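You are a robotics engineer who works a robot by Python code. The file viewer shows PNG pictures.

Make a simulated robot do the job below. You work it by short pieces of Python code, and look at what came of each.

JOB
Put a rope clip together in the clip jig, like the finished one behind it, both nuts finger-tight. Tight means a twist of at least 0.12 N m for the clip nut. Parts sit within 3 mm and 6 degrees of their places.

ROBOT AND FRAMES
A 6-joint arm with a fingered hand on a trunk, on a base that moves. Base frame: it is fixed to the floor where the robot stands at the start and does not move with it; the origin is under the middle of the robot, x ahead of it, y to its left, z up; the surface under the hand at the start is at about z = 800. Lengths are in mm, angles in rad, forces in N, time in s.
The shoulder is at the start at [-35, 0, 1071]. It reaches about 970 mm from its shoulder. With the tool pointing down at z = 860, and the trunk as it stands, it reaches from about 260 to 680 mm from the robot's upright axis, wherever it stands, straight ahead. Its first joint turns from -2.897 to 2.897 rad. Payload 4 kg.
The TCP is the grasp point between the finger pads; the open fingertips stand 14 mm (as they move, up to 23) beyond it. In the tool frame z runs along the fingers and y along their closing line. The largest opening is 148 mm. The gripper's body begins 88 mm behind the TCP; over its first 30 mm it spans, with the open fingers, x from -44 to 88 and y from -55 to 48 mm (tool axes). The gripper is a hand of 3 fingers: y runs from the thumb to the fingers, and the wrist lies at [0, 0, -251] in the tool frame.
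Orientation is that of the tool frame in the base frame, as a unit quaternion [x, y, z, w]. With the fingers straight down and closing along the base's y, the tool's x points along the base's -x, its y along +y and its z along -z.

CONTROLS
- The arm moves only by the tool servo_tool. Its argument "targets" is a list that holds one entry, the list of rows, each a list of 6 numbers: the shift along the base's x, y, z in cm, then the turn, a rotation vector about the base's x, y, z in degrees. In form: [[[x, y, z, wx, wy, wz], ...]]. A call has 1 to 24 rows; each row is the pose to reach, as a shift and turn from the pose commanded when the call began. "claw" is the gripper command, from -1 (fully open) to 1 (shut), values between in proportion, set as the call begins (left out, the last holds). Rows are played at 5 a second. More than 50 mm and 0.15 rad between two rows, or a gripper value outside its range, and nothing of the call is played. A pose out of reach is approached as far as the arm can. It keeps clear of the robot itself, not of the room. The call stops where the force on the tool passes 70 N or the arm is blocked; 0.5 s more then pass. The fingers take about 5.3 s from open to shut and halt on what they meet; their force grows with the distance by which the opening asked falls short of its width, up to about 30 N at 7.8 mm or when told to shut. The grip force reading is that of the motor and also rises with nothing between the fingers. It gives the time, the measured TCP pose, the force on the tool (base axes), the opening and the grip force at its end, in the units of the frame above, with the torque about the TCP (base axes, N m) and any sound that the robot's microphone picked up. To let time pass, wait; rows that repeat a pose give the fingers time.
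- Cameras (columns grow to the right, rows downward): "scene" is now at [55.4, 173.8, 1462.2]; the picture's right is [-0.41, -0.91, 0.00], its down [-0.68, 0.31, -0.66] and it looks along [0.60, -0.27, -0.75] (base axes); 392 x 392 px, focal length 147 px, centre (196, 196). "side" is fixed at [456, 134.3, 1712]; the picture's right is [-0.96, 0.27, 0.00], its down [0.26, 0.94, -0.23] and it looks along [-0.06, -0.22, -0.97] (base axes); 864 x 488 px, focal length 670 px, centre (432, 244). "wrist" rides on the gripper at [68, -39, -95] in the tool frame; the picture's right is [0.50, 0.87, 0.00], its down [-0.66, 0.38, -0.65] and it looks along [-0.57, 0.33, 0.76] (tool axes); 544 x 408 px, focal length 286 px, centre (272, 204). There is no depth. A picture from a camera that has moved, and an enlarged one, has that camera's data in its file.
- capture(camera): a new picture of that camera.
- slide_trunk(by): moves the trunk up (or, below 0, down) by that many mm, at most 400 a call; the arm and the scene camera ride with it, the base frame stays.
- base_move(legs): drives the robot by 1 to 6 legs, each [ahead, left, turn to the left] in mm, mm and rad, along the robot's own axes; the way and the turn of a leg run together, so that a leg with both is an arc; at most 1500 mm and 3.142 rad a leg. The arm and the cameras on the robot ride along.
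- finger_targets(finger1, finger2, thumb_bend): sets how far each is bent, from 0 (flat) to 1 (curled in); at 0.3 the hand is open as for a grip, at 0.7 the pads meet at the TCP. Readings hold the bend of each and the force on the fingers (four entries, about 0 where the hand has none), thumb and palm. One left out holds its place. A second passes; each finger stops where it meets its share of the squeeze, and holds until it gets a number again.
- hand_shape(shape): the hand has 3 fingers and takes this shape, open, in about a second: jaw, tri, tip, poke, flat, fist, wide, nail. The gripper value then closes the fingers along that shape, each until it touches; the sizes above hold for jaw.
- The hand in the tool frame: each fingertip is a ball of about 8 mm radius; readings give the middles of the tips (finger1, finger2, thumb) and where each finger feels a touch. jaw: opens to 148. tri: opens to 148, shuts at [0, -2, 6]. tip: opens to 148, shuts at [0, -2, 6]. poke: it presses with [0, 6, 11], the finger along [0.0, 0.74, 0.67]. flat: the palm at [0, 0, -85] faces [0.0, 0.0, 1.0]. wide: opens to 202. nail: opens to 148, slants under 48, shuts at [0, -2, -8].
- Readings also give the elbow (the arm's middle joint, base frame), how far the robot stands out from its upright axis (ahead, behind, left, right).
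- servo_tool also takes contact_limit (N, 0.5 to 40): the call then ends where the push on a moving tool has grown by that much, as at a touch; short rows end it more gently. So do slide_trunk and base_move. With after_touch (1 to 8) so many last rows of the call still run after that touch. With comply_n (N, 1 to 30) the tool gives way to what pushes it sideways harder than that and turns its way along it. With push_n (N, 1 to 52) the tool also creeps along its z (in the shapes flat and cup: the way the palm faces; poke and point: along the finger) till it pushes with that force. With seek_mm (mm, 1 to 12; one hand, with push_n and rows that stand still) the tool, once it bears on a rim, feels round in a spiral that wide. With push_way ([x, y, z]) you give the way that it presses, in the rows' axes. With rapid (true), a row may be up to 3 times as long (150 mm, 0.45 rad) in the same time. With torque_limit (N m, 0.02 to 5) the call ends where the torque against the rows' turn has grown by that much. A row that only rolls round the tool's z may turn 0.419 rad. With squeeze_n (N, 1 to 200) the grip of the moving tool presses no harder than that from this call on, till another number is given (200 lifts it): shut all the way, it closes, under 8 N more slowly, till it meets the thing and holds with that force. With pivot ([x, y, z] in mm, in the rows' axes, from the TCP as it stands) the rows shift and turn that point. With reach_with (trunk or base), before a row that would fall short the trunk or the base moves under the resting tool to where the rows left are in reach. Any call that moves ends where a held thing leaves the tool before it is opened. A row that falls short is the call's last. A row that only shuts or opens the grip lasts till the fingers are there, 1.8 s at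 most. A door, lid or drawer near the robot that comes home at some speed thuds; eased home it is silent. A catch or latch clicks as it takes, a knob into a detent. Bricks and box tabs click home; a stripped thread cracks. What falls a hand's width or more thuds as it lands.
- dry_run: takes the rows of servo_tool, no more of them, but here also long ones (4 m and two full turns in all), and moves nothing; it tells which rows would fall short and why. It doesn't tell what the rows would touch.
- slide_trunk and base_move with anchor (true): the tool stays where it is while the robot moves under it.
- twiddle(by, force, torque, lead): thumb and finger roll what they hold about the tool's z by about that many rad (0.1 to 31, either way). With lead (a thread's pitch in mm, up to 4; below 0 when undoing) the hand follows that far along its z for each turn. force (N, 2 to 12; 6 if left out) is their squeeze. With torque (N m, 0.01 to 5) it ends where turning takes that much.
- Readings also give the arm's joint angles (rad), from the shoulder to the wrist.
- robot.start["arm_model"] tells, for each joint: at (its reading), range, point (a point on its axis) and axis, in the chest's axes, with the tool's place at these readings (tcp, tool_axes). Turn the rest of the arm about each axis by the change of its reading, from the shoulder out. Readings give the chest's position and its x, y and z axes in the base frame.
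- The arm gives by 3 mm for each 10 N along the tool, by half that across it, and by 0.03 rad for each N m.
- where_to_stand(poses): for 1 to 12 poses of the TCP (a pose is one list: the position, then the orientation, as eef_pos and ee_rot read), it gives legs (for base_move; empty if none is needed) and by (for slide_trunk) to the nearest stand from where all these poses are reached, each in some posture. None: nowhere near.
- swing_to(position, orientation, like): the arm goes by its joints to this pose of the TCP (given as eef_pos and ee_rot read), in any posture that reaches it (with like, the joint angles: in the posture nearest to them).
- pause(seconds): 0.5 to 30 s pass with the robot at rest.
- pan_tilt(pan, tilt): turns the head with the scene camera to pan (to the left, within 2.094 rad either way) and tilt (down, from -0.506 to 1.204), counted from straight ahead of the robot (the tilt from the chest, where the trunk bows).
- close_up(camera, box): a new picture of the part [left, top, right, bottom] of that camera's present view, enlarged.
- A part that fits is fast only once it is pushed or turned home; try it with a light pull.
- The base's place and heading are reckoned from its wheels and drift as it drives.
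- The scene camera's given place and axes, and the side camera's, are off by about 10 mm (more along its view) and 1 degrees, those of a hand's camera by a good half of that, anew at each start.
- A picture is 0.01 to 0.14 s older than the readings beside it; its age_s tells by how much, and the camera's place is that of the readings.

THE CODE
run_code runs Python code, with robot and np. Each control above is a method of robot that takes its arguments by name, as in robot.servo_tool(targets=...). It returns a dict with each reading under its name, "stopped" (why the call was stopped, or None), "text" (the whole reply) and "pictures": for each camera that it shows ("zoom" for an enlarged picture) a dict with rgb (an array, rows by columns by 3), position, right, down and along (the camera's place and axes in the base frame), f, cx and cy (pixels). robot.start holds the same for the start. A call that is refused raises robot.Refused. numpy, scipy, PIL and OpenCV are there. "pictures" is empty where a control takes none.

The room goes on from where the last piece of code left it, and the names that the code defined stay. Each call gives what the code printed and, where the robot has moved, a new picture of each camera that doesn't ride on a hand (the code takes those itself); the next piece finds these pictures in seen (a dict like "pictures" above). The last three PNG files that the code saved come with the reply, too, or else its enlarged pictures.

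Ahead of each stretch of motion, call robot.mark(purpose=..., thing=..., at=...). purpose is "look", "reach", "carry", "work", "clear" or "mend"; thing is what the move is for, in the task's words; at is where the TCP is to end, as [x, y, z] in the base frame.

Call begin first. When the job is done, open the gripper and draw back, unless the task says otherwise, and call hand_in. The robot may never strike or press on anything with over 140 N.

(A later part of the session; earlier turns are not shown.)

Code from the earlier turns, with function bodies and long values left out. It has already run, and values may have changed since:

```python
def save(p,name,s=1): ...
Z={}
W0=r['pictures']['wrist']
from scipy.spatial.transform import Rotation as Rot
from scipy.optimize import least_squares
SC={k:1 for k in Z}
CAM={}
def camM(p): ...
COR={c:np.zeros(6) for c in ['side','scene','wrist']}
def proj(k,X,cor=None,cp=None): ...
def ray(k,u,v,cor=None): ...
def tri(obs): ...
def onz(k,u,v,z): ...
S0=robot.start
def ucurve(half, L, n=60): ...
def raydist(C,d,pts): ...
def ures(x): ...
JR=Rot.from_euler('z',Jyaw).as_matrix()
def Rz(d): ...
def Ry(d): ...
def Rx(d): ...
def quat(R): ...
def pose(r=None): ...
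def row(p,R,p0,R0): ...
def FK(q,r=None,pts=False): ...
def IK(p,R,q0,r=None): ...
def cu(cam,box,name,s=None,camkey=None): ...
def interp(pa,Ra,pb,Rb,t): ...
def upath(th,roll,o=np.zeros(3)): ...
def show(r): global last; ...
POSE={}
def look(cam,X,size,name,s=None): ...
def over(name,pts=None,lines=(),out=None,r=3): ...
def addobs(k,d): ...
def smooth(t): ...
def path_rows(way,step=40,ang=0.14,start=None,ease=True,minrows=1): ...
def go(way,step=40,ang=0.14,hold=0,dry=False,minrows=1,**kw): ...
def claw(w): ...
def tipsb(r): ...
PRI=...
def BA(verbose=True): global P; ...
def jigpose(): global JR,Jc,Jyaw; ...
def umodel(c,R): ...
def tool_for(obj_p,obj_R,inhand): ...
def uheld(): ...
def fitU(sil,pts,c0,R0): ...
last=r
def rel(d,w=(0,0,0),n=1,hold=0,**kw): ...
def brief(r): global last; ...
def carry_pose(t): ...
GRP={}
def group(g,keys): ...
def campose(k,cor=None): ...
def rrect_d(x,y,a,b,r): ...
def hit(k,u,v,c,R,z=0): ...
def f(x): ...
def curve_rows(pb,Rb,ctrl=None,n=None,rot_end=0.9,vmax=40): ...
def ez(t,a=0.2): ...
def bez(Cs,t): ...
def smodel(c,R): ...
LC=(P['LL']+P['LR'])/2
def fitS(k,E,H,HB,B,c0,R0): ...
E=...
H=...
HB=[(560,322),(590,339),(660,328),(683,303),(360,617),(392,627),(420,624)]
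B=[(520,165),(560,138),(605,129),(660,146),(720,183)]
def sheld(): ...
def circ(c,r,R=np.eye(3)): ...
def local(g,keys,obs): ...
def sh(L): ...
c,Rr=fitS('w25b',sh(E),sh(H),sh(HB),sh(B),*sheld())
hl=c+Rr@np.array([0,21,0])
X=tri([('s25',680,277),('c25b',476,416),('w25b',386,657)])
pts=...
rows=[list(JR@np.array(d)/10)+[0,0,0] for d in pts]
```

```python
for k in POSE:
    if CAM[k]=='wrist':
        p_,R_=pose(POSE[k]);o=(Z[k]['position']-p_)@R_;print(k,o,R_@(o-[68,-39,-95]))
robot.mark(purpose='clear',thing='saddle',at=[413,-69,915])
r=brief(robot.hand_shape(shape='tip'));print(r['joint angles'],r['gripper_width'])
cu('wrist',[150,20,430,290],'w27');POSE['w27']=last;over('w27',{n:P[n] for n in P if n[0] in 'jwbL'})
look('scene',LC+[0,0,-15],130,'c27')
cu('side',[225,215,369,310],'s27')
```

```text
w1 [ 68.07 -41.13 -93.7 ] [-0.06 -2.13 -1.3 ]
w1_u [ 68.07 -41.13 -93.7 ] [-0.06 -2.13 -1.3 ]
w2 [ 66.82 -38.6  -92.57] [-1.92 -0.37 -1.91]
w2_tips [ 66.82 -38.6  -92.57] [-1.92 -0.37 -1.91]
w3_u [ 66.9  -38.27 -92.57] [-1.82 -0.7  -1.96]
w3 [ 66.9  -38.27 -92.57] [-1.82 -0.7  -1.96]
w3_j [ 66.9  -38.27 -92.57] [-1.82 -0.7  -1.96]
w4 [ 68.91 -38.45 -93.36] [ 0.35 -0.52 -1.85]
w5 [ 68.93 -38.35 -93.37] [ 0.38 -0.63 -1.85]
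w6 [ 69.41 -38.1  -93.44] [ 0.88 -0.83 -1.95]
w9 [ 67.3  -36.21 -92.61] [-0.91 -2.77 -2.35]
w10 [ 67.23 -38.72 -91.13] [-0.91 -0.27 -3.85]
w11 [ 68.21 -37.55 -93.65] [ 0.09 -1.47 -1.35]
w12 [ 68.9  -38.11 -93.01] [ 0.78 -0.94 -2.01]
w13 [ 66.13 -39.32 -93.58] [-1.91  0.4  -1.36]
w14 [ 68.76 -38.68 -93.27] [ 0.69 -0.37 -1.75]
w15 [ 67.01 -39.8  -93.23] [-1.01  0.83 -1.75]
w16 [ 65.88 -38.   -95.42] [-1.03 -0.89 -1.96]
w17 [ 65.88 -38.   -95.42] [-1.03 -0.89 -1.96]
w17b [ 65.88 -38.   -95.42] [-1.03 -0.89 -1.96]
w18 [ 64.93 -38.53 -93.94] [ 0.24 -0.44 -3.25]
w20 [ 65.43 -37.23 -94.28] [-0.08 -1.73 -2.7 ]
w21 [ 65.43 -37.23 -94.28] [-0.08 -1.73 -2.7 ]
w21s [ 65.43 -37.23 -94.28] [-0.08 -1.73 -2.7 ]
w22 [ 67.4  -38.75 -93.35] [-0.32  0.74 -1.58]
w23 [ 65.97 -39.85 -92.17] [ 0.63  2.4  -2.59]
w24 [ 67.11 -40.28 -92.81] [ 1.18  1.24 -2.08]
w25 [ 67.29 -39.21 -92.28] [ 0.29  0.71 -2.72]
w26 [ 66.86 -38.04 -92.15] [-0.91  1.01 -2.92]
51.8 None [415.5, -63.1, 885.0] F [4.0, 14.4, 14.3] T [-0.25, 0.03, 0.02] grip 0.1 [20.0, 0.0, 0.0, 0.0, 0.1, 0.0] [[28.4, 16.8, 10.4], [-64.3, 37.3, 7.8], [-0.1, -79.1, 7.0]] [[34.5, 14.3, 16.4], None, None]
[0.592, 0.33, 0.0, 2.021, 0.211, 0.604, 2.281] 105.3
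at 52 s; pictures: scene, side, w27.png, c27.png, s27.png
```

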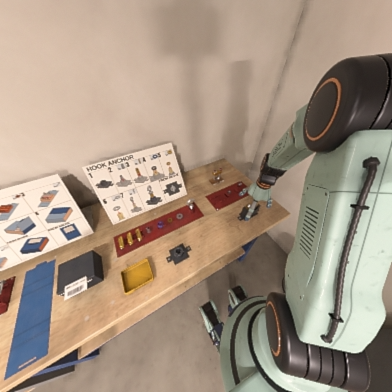

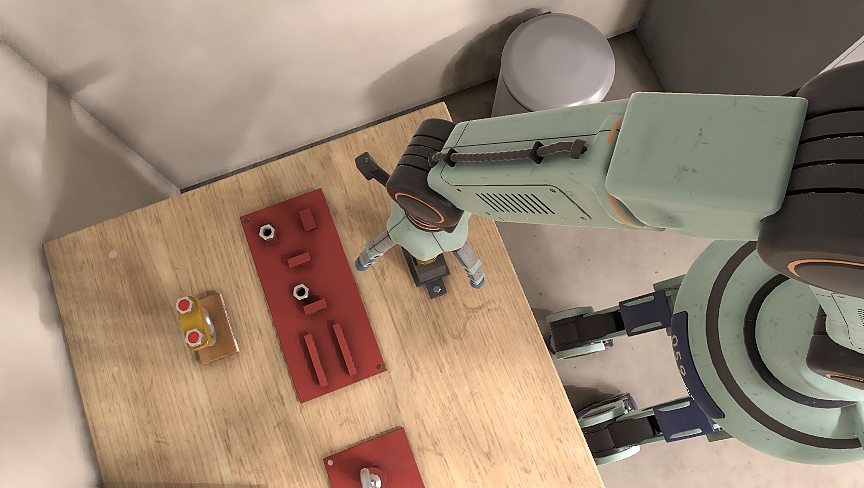

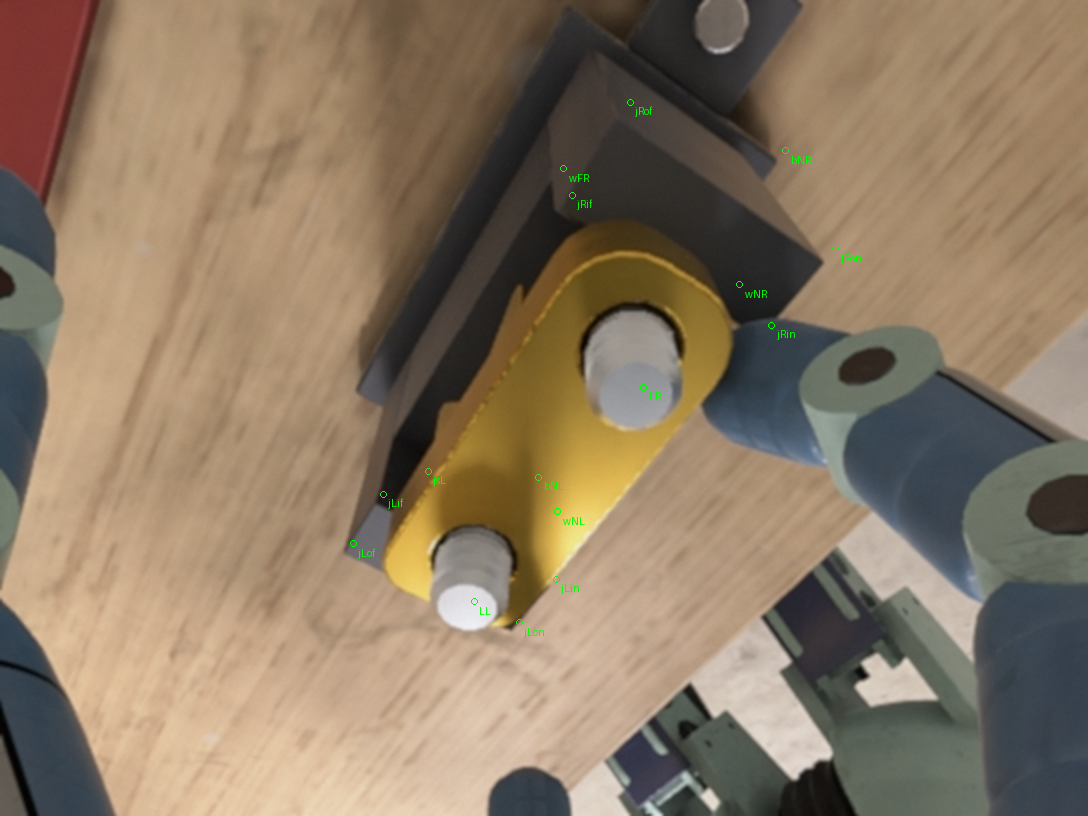

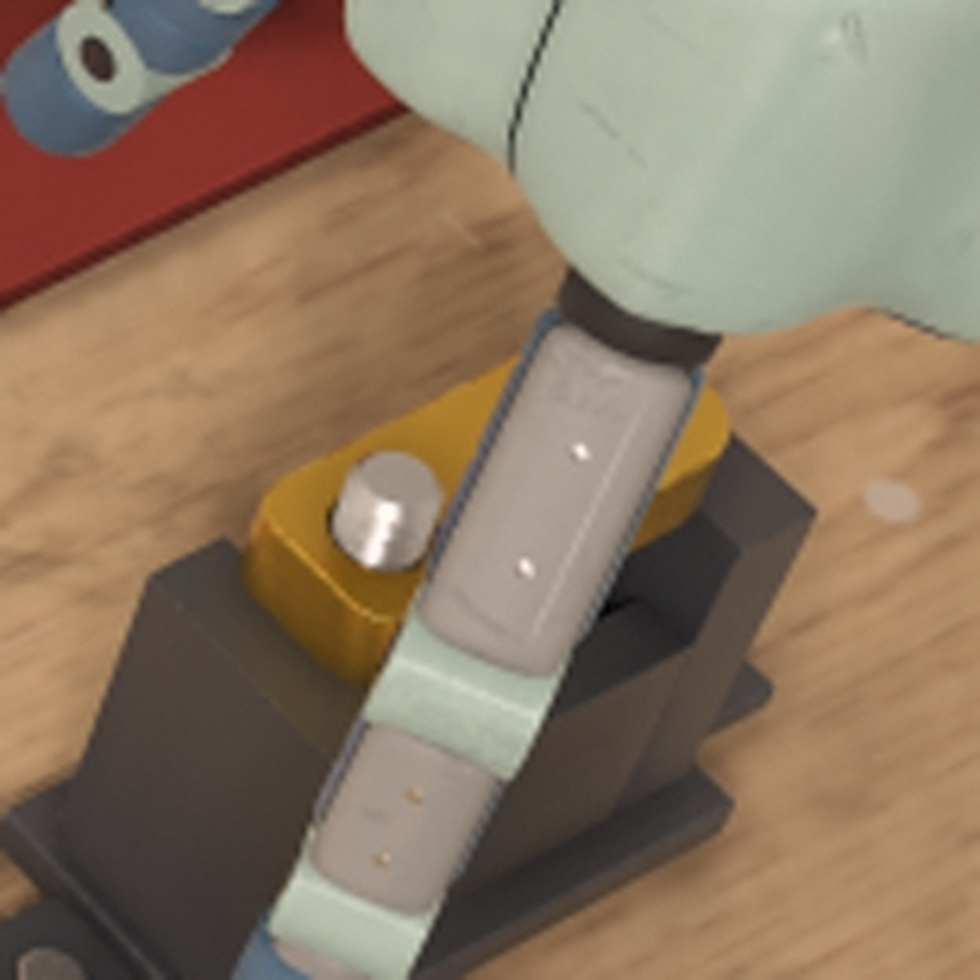

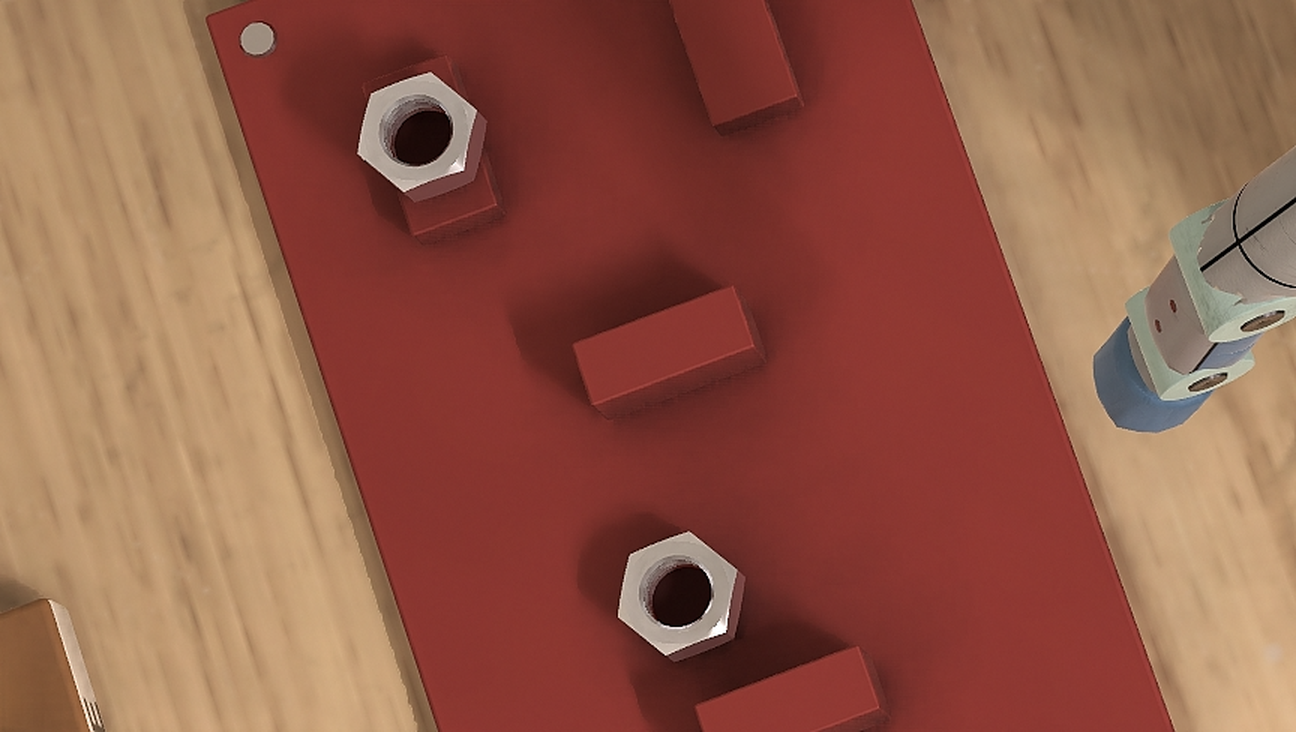

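```python
BIAS=np.array([-0.3,-0.3,-2.1])
def pose(r=None):
    r=last if r is None else r
    return np.array(r['eef_pos'],float)+BIAS,Rot.from_quat(r['ee_rot']).as_matrix()
MT=np.mean([pose(POSE[k])[1].T@camM(Z[k]) for k in POSE if CAM[k]=='wrist' and k!='w27'],0);u_,_,vt=np.linalg.svd(MT);MT=u_@vt
def picpose(k):
    R=camM(Z[k])@MT.T;return Z[k]['position']-R@np.array([68,-39,-95.]),R
robot.mark(purpose='clear',thing='saddle',at=[413,-69,912])
r=brief(robot.servo_tool(targets=[[[0,0,1.0,0,0,0],[0,0,2.2,0,0,0],[0,0,3.2,0,0,0]]],claw=claw(30)))
cu('wrist',[150,0,430,210],'w28');POSE['w28']=last;over('w28',{n:P[n] for n in P if n[0] in 'jwbL'})
print(picpose('w28')[0],pose()[0])
```

```text
53.4 None [411.9, -68.0, 911.0] F [0.2, -0.1, 0.4] T [0.0, -0.01, -0.02] grip 0.1 [0.1, 0.1, 0.1, 0.1, 0.0, 0.0] [[43.1, 25.2, 5.1], [-42.0, 24.7, 5.0], [0.1, -61.0, 6.4]] None
[412.78 -66.77 909.64] [411.6 -68.3 908.9]
at 54 s; pictures: scene, side, w28.png
```

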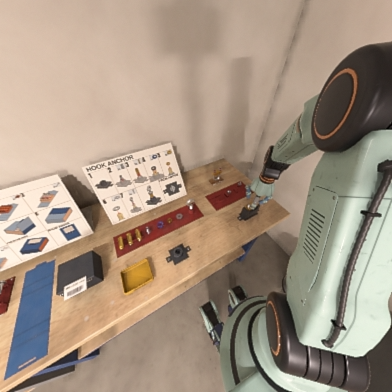

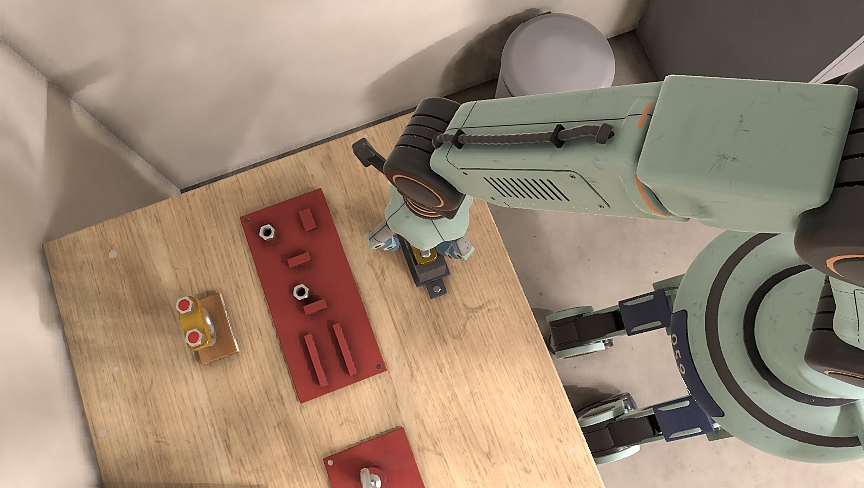

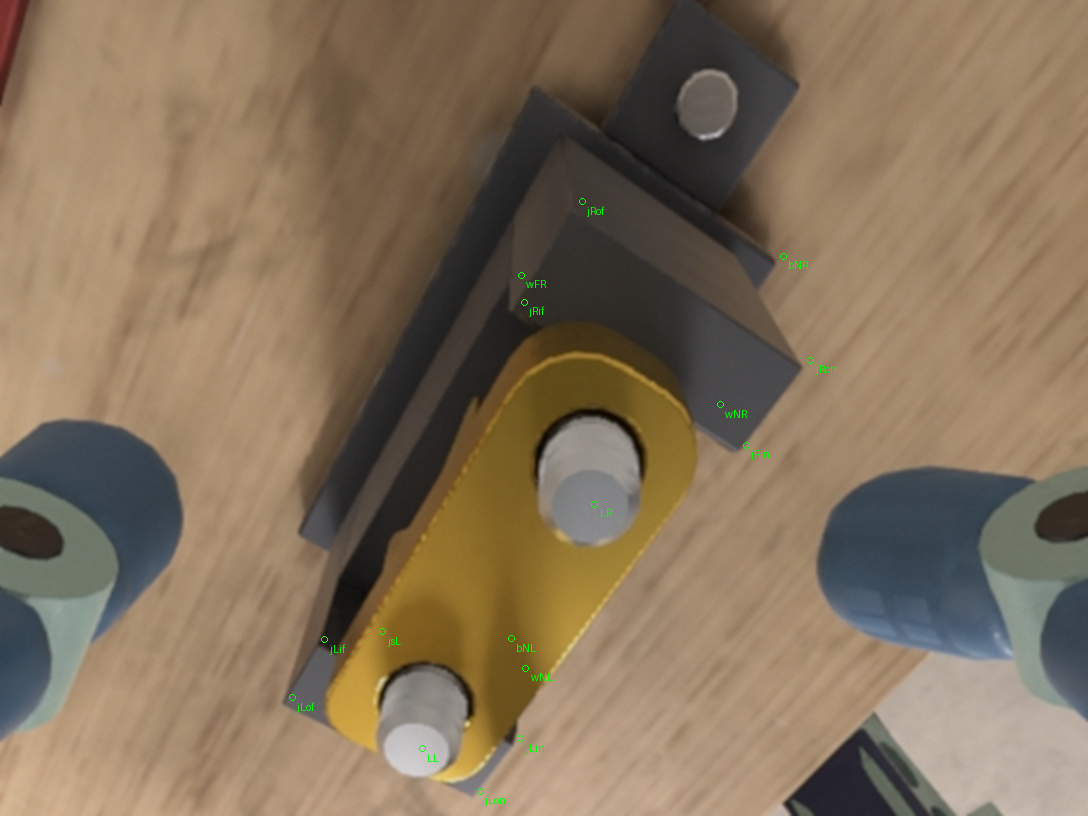

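```python
def Rt(az):
    y=-np.array([np.cos(np.radians(az)),np.sin(np.radians(az)),0]);z=np.array([0,0,-1.]);return np.c_[np.cross(y,z),y,z]
pn=P['n1']+[0,0,-2.0+6]
robot.mark(purpose='reach',thing='clip nut',at=pn.tolist())
p,R=pose();hov=pn+[0,0,22]
rows=curve_rows(hov,Rt(155),[p+[50,-20,15],hov+[-30,10,70]],rot_end=1.0);print(len(rows))
t=robot.dry_run(targets=[rows])['text'];print(t)
if t.startswith('every'): r=brief(robot.servo_tool(targets=[rows],claw=claw(30)));print(r['joint angles'],r['gripper_width'])
def hexm(c,az,R=np.eye(3),rad=10.97):
    a=np.radians(az+60*np.arange(7));return np.c_[rad*np.cos(a),rad*np.sin(a),0*a]@R.T+c
cu('wrist',[170,30,410,210+20],'w29');POSE['w29']=last;over('w29',P,[hexm(P['n1'],5)])
print(picpose('w29')[0],pose()[0],hov)
cu('side',[350,205,494,286],'s29');over('s29',{n:P[n] for n in P if n[0] in 'jwbL'})
```

```text
23
every row is in reach
fingertips at the last pose, as now bent (base frame): [[635.0, -132.0, 845.0], [618.0, -170.0, 844.0], [590.0, -134.0, 845.0]]
59.3 None [615.3, -144.5, 850.6] F [-1.1, -1.0, 0.5] T [0.0, -0.02, 0.03] grip 0.1 [0.0, 0.0, 0.1, 0.1, 0.0, 0.1] [[20.0, 10.9, 6.2], [-19.6, 10.7, 5.9], [0.1, -23.3, 5.4]] None
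[0.513, 0.915, 0.0, 0.967, 0.098, 1.117, -0.11] 29.6
[ 615.85 -147.    849.9 ] [ 615.  -144.8  848.5] [ 614.73 -146.04  847.47]
at 59 s; pictures: scene, side, w29.png, s29.png
```

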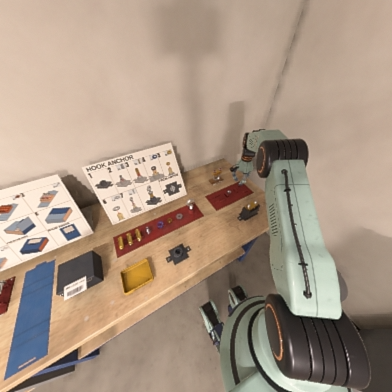

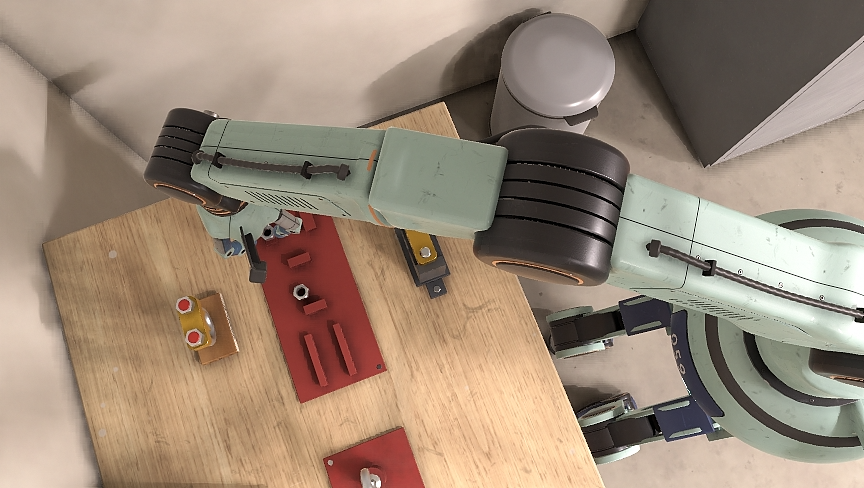

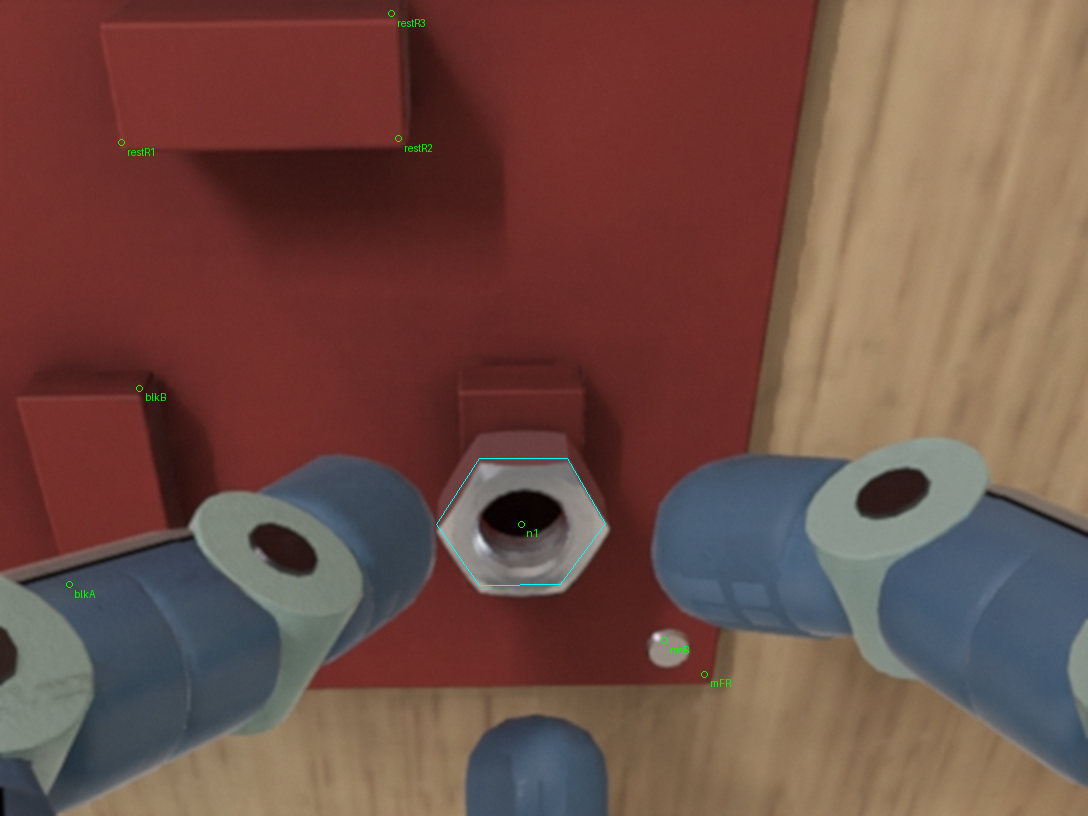

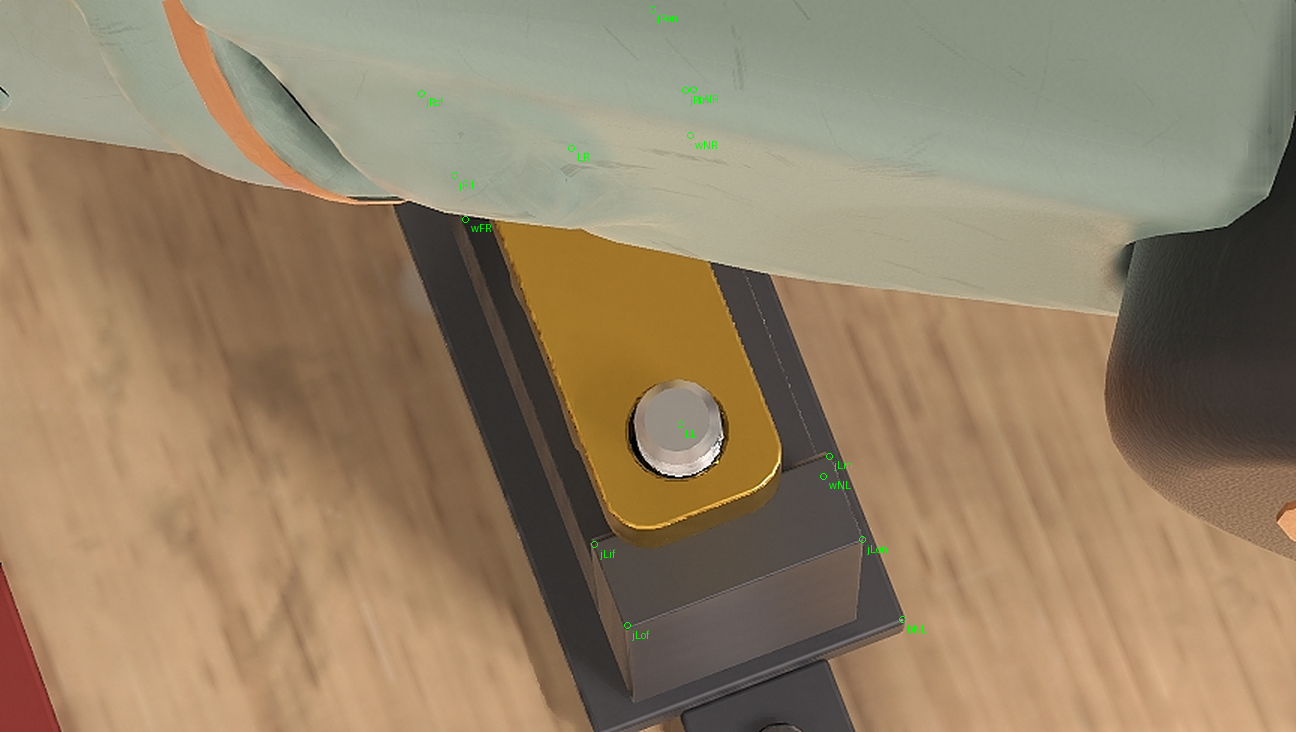

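```python
def truepose(k):
    p,R=picpose(k)
    if k in GRP:
        e=COR[GRP[k]];D=Rot.from_rotvec(e[3:]).as_matrix();C=Z[k]['position'];return C+e[:3]+D@(p-C),D@R
    return p,R
local('g29',['w29'],[('w29','restR1',121,150),('w29','restR2',402,147),('w29','restR3',396,21),('w29','blkB',140,394),('w29','n1',522,528),('w29','msB',668,649),('w29','mFR',712,683)])
p,R=truepose('w29');print(p,Rot.from_matrix(R@Rt(155).T).as_rotvec(degrees=True))
d=P['n1']+[0,0,-2.3+5.9]-p;print(d)
rows=[list(np.r_[d[:2]*min(1,f*1.6),d[2]*f]/10)+[0,0,0] for f in (0.3,0.6,0.85,1)]
r=brief(robot.servo_tool(targets=[rows],contact_limit=4))
cu('wrist',[200,90,380,225],'w30');POSE['w30']=last;over('w30',P,[hexm(P['n1'],5)])
r=brief(robot.servo_tool(targets=[[[0]*6]*2],claw=1,squeeze_n=10))
cu('wrist',[200,90,380,225],'w31');POSE['w31']=last;over('w31',P,[hexm(P['n1'],5)])
look('scene',P['n1'],100,'c31')
```

```text
g29 [-0.17  0.11 -1.26] [ 0.08  0.07 -0.04] res 0.24439980070801168
[ 615.51 -146.77  848.53] [ 0.44  0.09 -0.06]
[ -0.78   0.73 -23.45]
60.8 None [615.1, -145.4, 826.5] F [0.3, -0.8, 0.1] T [0.04, -0.03, 0.02] grip 0.1 [0.0, 0.0, 0.0, 0.0, 0.0, 0.0] [[20.0, 10.9, 6.2], [-19.6, 10.7, 5.9], [0.1, -23.3, 5.4]] None
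62.2 None [614.9, -144.9, 826.7] F [-0.04, -0.91, 0.92] T [-0.05, -0.06, -0.02] grip 10.0 [8.9, 11.2, 0.1, 0.0, 9.5, 0.0] [[14.5, 8.0, 5.8], [-12.8, 6.9, 5.3], [-0.5, -13.2, 5.0]] [[8.8, 5.7, 6.7], [-10.0, 4.9, 7.9], [-1.2, -8.3, 5.1]]
at 62 s; pictures: scene, side, w30.png, w31.png, c31.png
```

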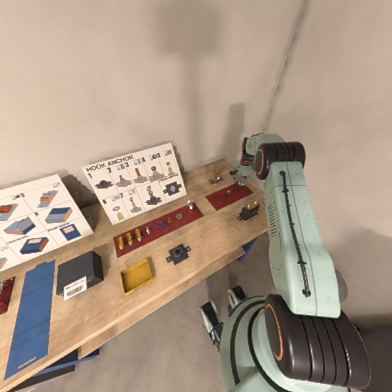

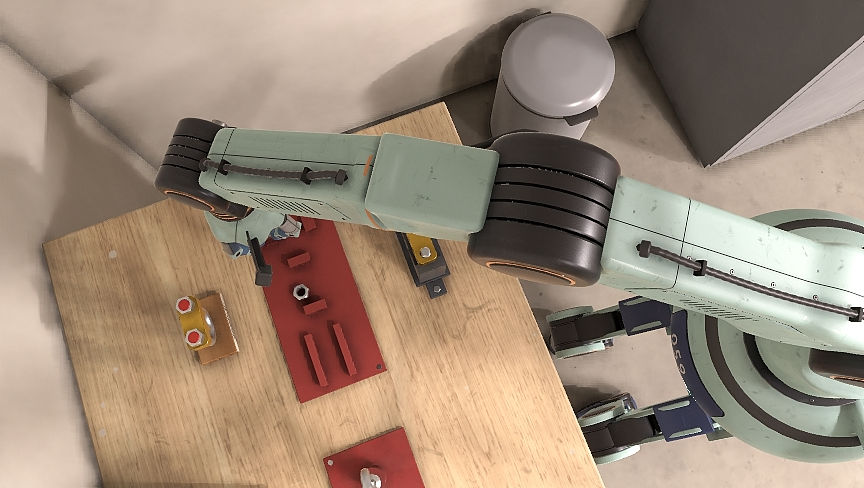

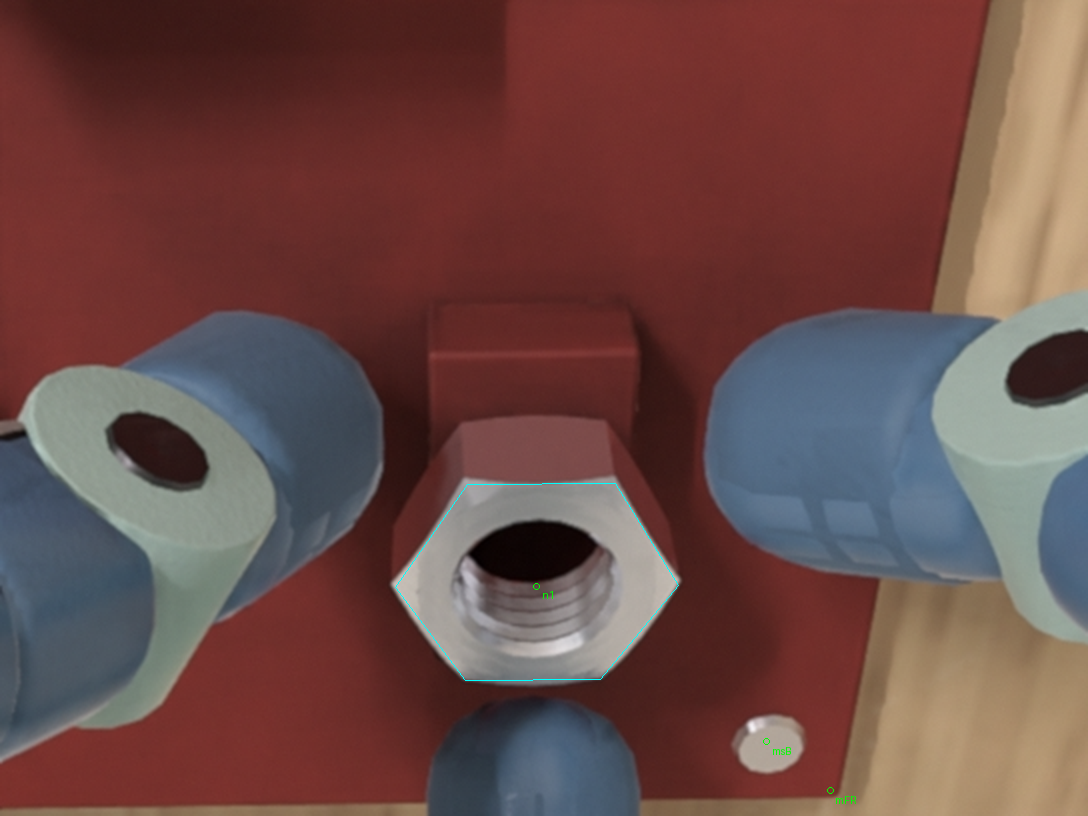

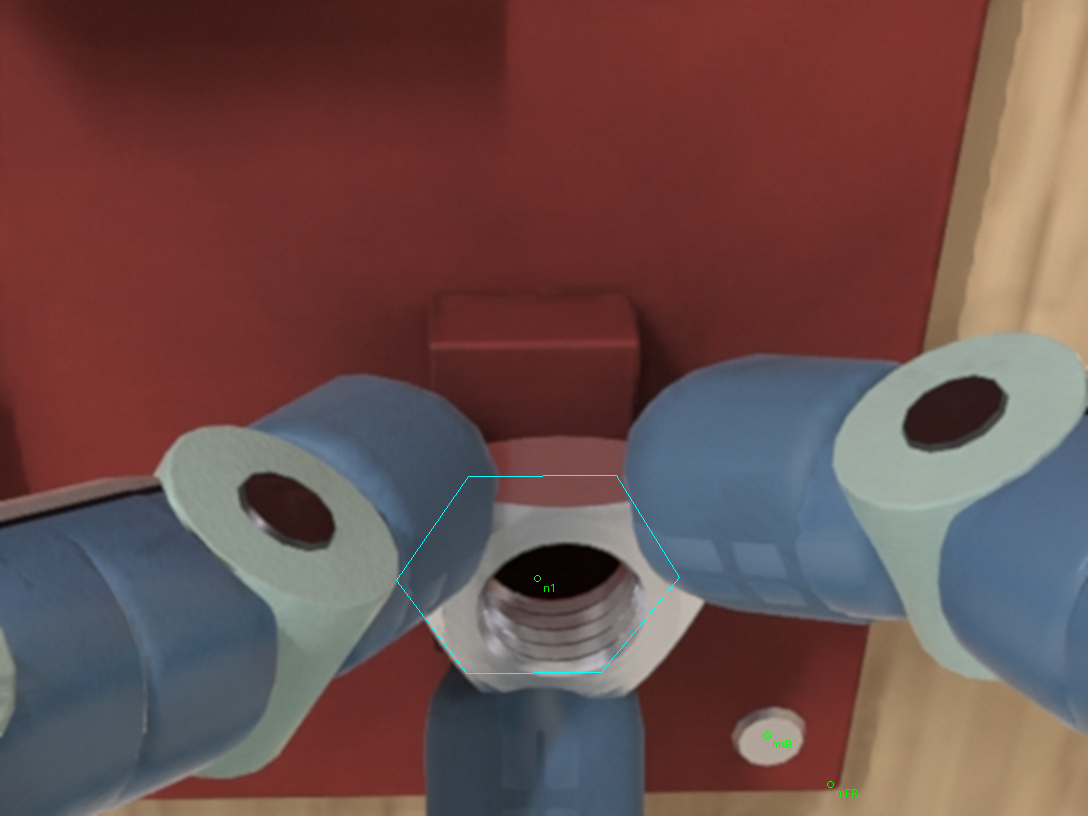

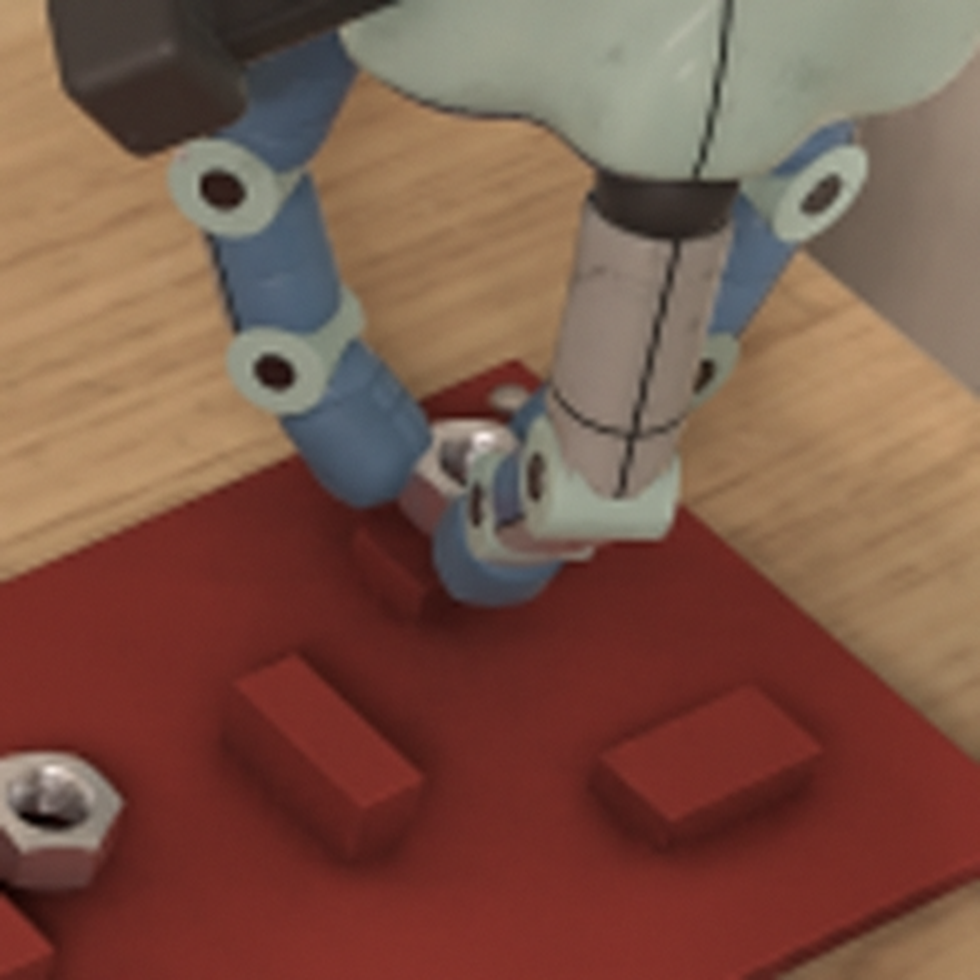

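```python
BIAS=np.zeros(3)
def picpose(k):
    R=camM(Z[k])@MT.T;return Z[k]['position']-R@np.array([68,-39,-95.])+[0.3,0.3,2.1],R
robot.mark(purpose='mend',thing='clip nut',at=(P['n1']+[0,0,2.5]).tolist())
r=brief(robot.servo_tool(targets=[[[0]*6]],claw=claw(26)))
r=brief(robot.servo_tool(targets=[[[0,-0.05,-0.1,0,0,0],[0,-0.05,-0.2,0,0,0],[0,-0.05,-0.28,0,0,0],[0,-0.05,-0.35,0,0,0]]],contact_limit=2))
cu('wrist',[200,90,380,225],'w32');POSE['w32']=last;over('w32',P,[hexm(P['n1'],5)])
r=brief(robot.servo_tool(targets=[[[0]*6]*2],claw=1,squeeze_n=10))
cu('wrist',[200,90,380,225],'w33');POSE['w33']=last;over('w33',P,[hexm(P['n1'],5)])
look('scene',P['n1'],100,'c33')
```

```text
63.3 None [615.1, -145.0, 827.1] F [0.02, -0.58, 0.87] T [-0.01, 0.0, 0.05] grip 0.1 [0.0, 0.0, 0.1, 0.1, 0.1, 0.0] [[17.9, 10.4, 5.3], [-17.7, 10.1, 6.1], [1.0, -19.7, 6.5]] None
64.4 None [614.0, -145.7, 824.4] F [0.3, 0.6, -0.2] T [-0.05, -0.04, 0.01] grip 0.0 [0.1, 0.0, 0.0, 0.0, 0.0, 0.0] [[17.9, 10.4, 5.3], [-16.9, 11.8, 6.0], [0.3, -21.3, 6.4]] None
65.9 None [615.6, -146.3, 824.9] F [-0.04, -1.53, 1.13] T [0.0, 0.02, -0.01] grip 9.8 [6.8, 9.1, 0.0, 0.1, 7.1, 0.1] [[11.8, 6.6, 4.5], [-15.0, 7.7, 5.9], [0.0, -13.8, 5.0]] [[7.6, 4.3, 5.5], [-10.4, 5.8, 6.9], [0.1, -9.4, 5.6]]
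at 66 s; pictures: scene, side, w32.png, w33.png, c33.png
```

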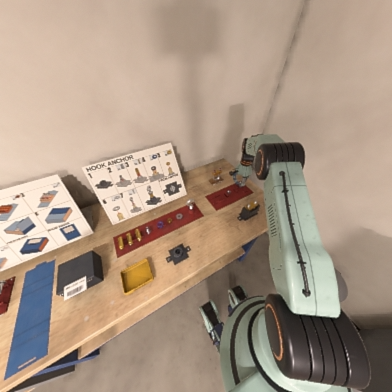

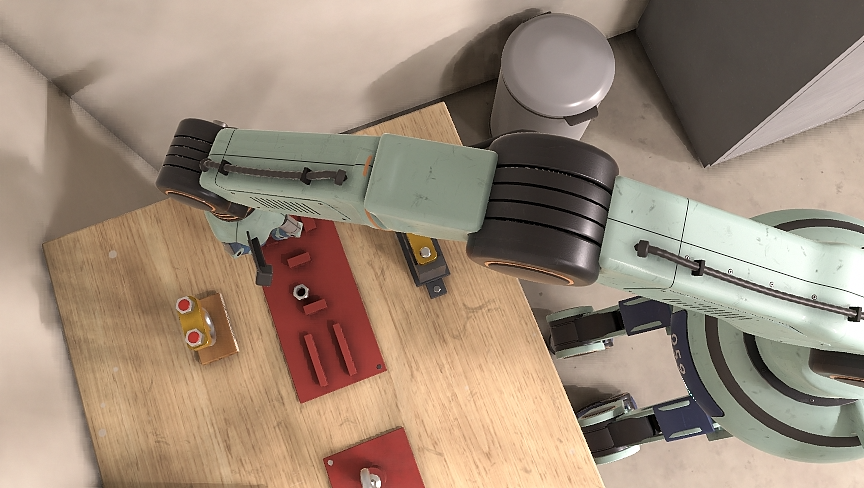

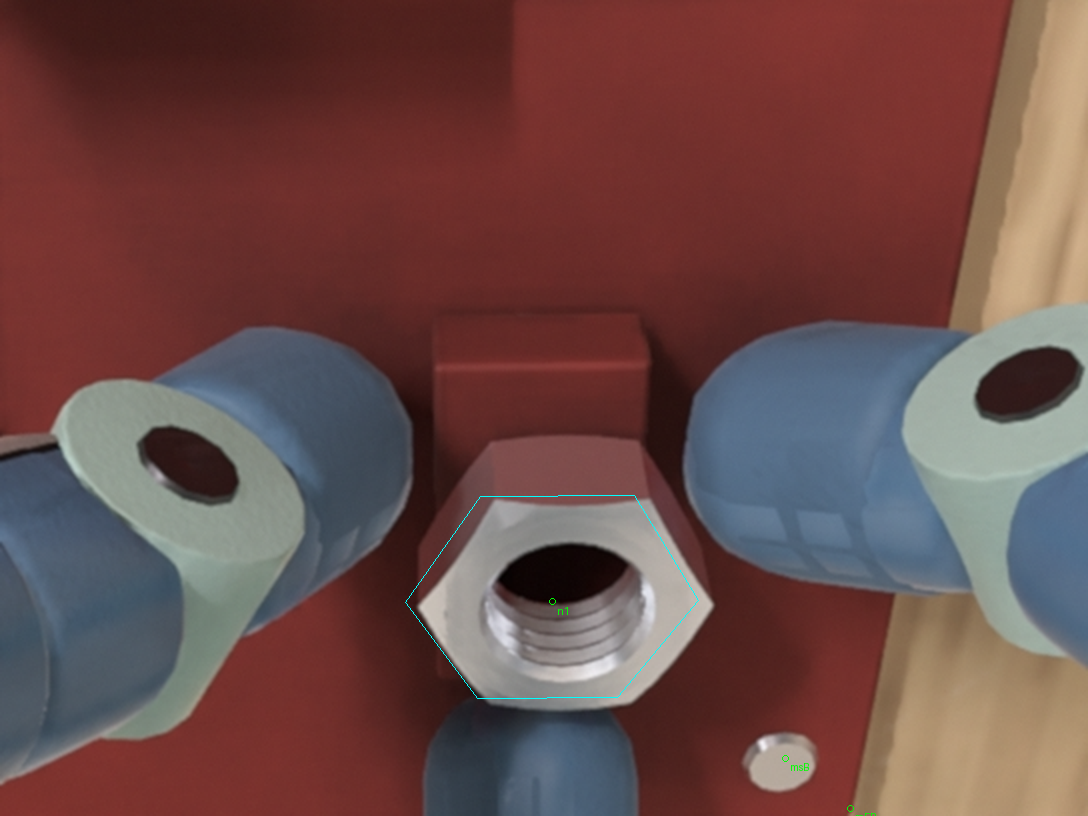

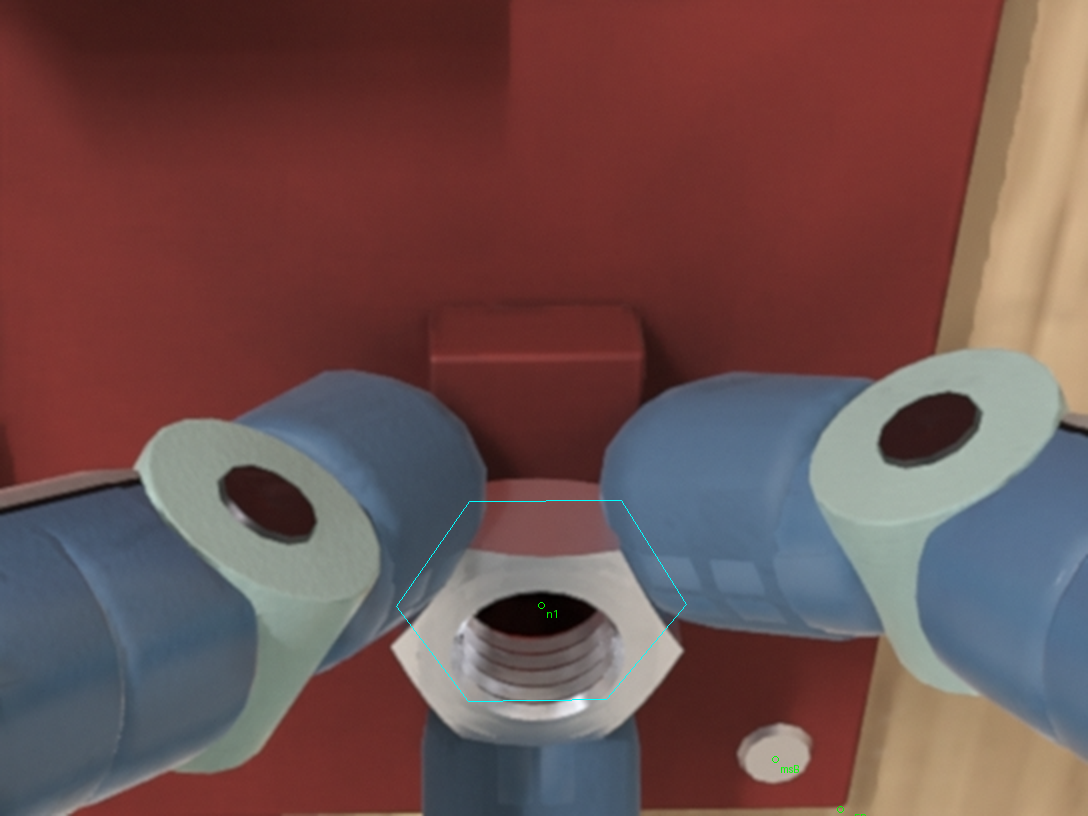

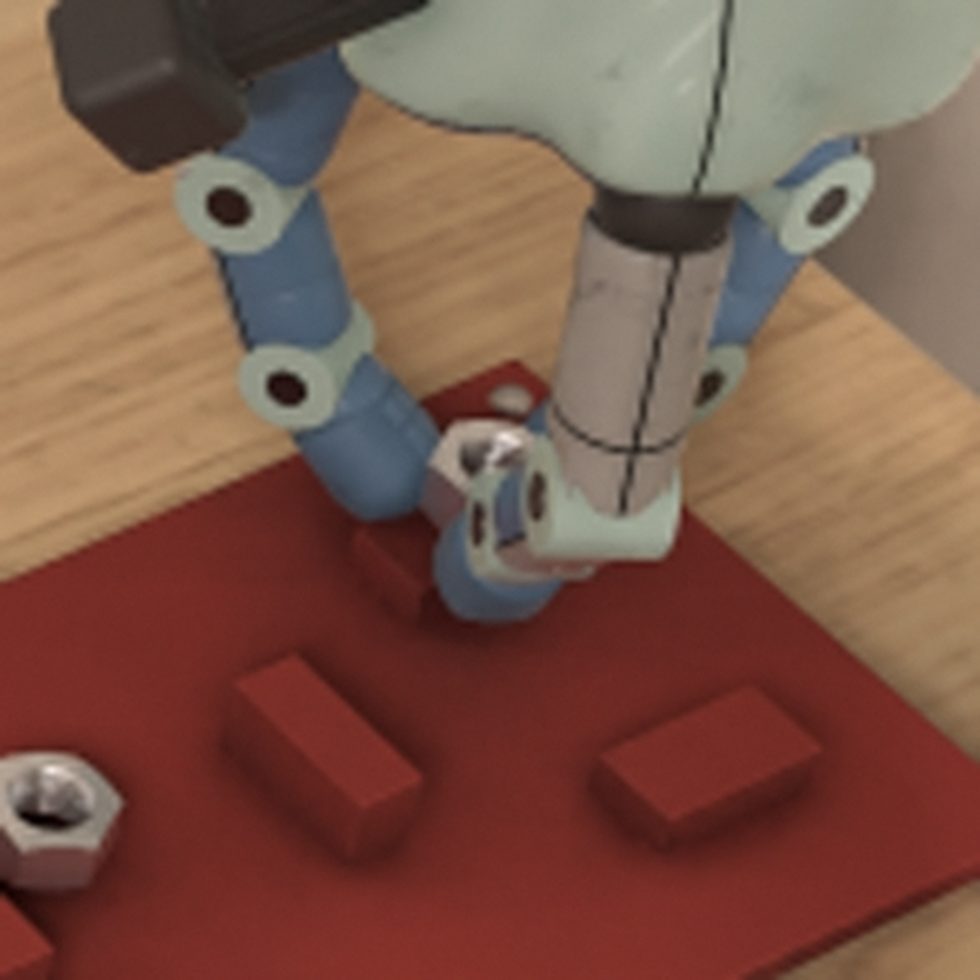

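```python
ph=P['LL']+[0,0,13.5+16]
robot.mark(purpose='carry',thing='clip nut',at=(P['LL']+[0,0,12]).tolist())
r=brief(robot.servo_tool(targets=[[[0,0,.5,0,0,0],[0,0,1.3,0,0,0]]],squeeze_n=10))
if r['grip_force']>6 and min(r['finger forces'][0],r['finger forces'][1],r['finger forces'][4])>3:
    p,R=pose()
    rows=curve_rows(ph,Rt(245),[p+[0,0,80],ph+[50,-25,35]],rot_end=1.0,vmax=30);print(len(rows))
    t=robot.dry_run(targets=[rows])['text'];print(t)
    if t.startswith('every'): r=brief(robot.servo_tool(targets=[rows],squeeze_n=10));print(r['joint angles'])
cu('wrist',[235,160,326,228],'w34');POSE['w34']=last
cu('wrist',[170,30,430,225],'w34b');over('w34b',{n:P[n] for n in P if n[0] in 'jwbL'})
look('scene',P['LL'],110,'c34')
```

```text
66.7 None [615.5, -145.3, 837.0] F [0.2, -0.7, -0.5] T [0.01, 0.0, -0.01] grip 6.6 [5.9, 7.4, 0.0, 0.0, 6.4, 0.0] [[11.8, 6.6, 4.5], [-15.0, 7.7, 5.9], [-0.1, -15.4, 5.0]] [[6.7, 3.5, 4.4], [-9.7, 4.8, 5.9], [0.3, -8.8, 4.7]]
14
every row is in reach
fingertips at the last pose, as now bent (base frame): [[409.0, -36.0, 915.0], [434.0, -46.0, 914.0], [411.0, -61.0, 915.0]]
69.8 None [417.7, -46.4, 920.8] F [0.7, -0.6, 0.4] T [0.01, -0.01, 0.0] grip 6.1 [5.9, 7.3, 0.0, 0.0, 6.3, 0.0] [[11.8, 6.6, 4.5], [-15.0, 7.7, 5.9], [-0.1, -15.4, 5.0]] [[7.4, 3.7, 6.4], [-10.0, 5.2, 6.2], [-0.1, -9.4, 4.9]]
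[0.545, 0.271, 0.0, 1.976, 0.129, 0.752, -1.77]
at 70 s; pictures: scene, side, w34.png, w34b.png, c34.png
```

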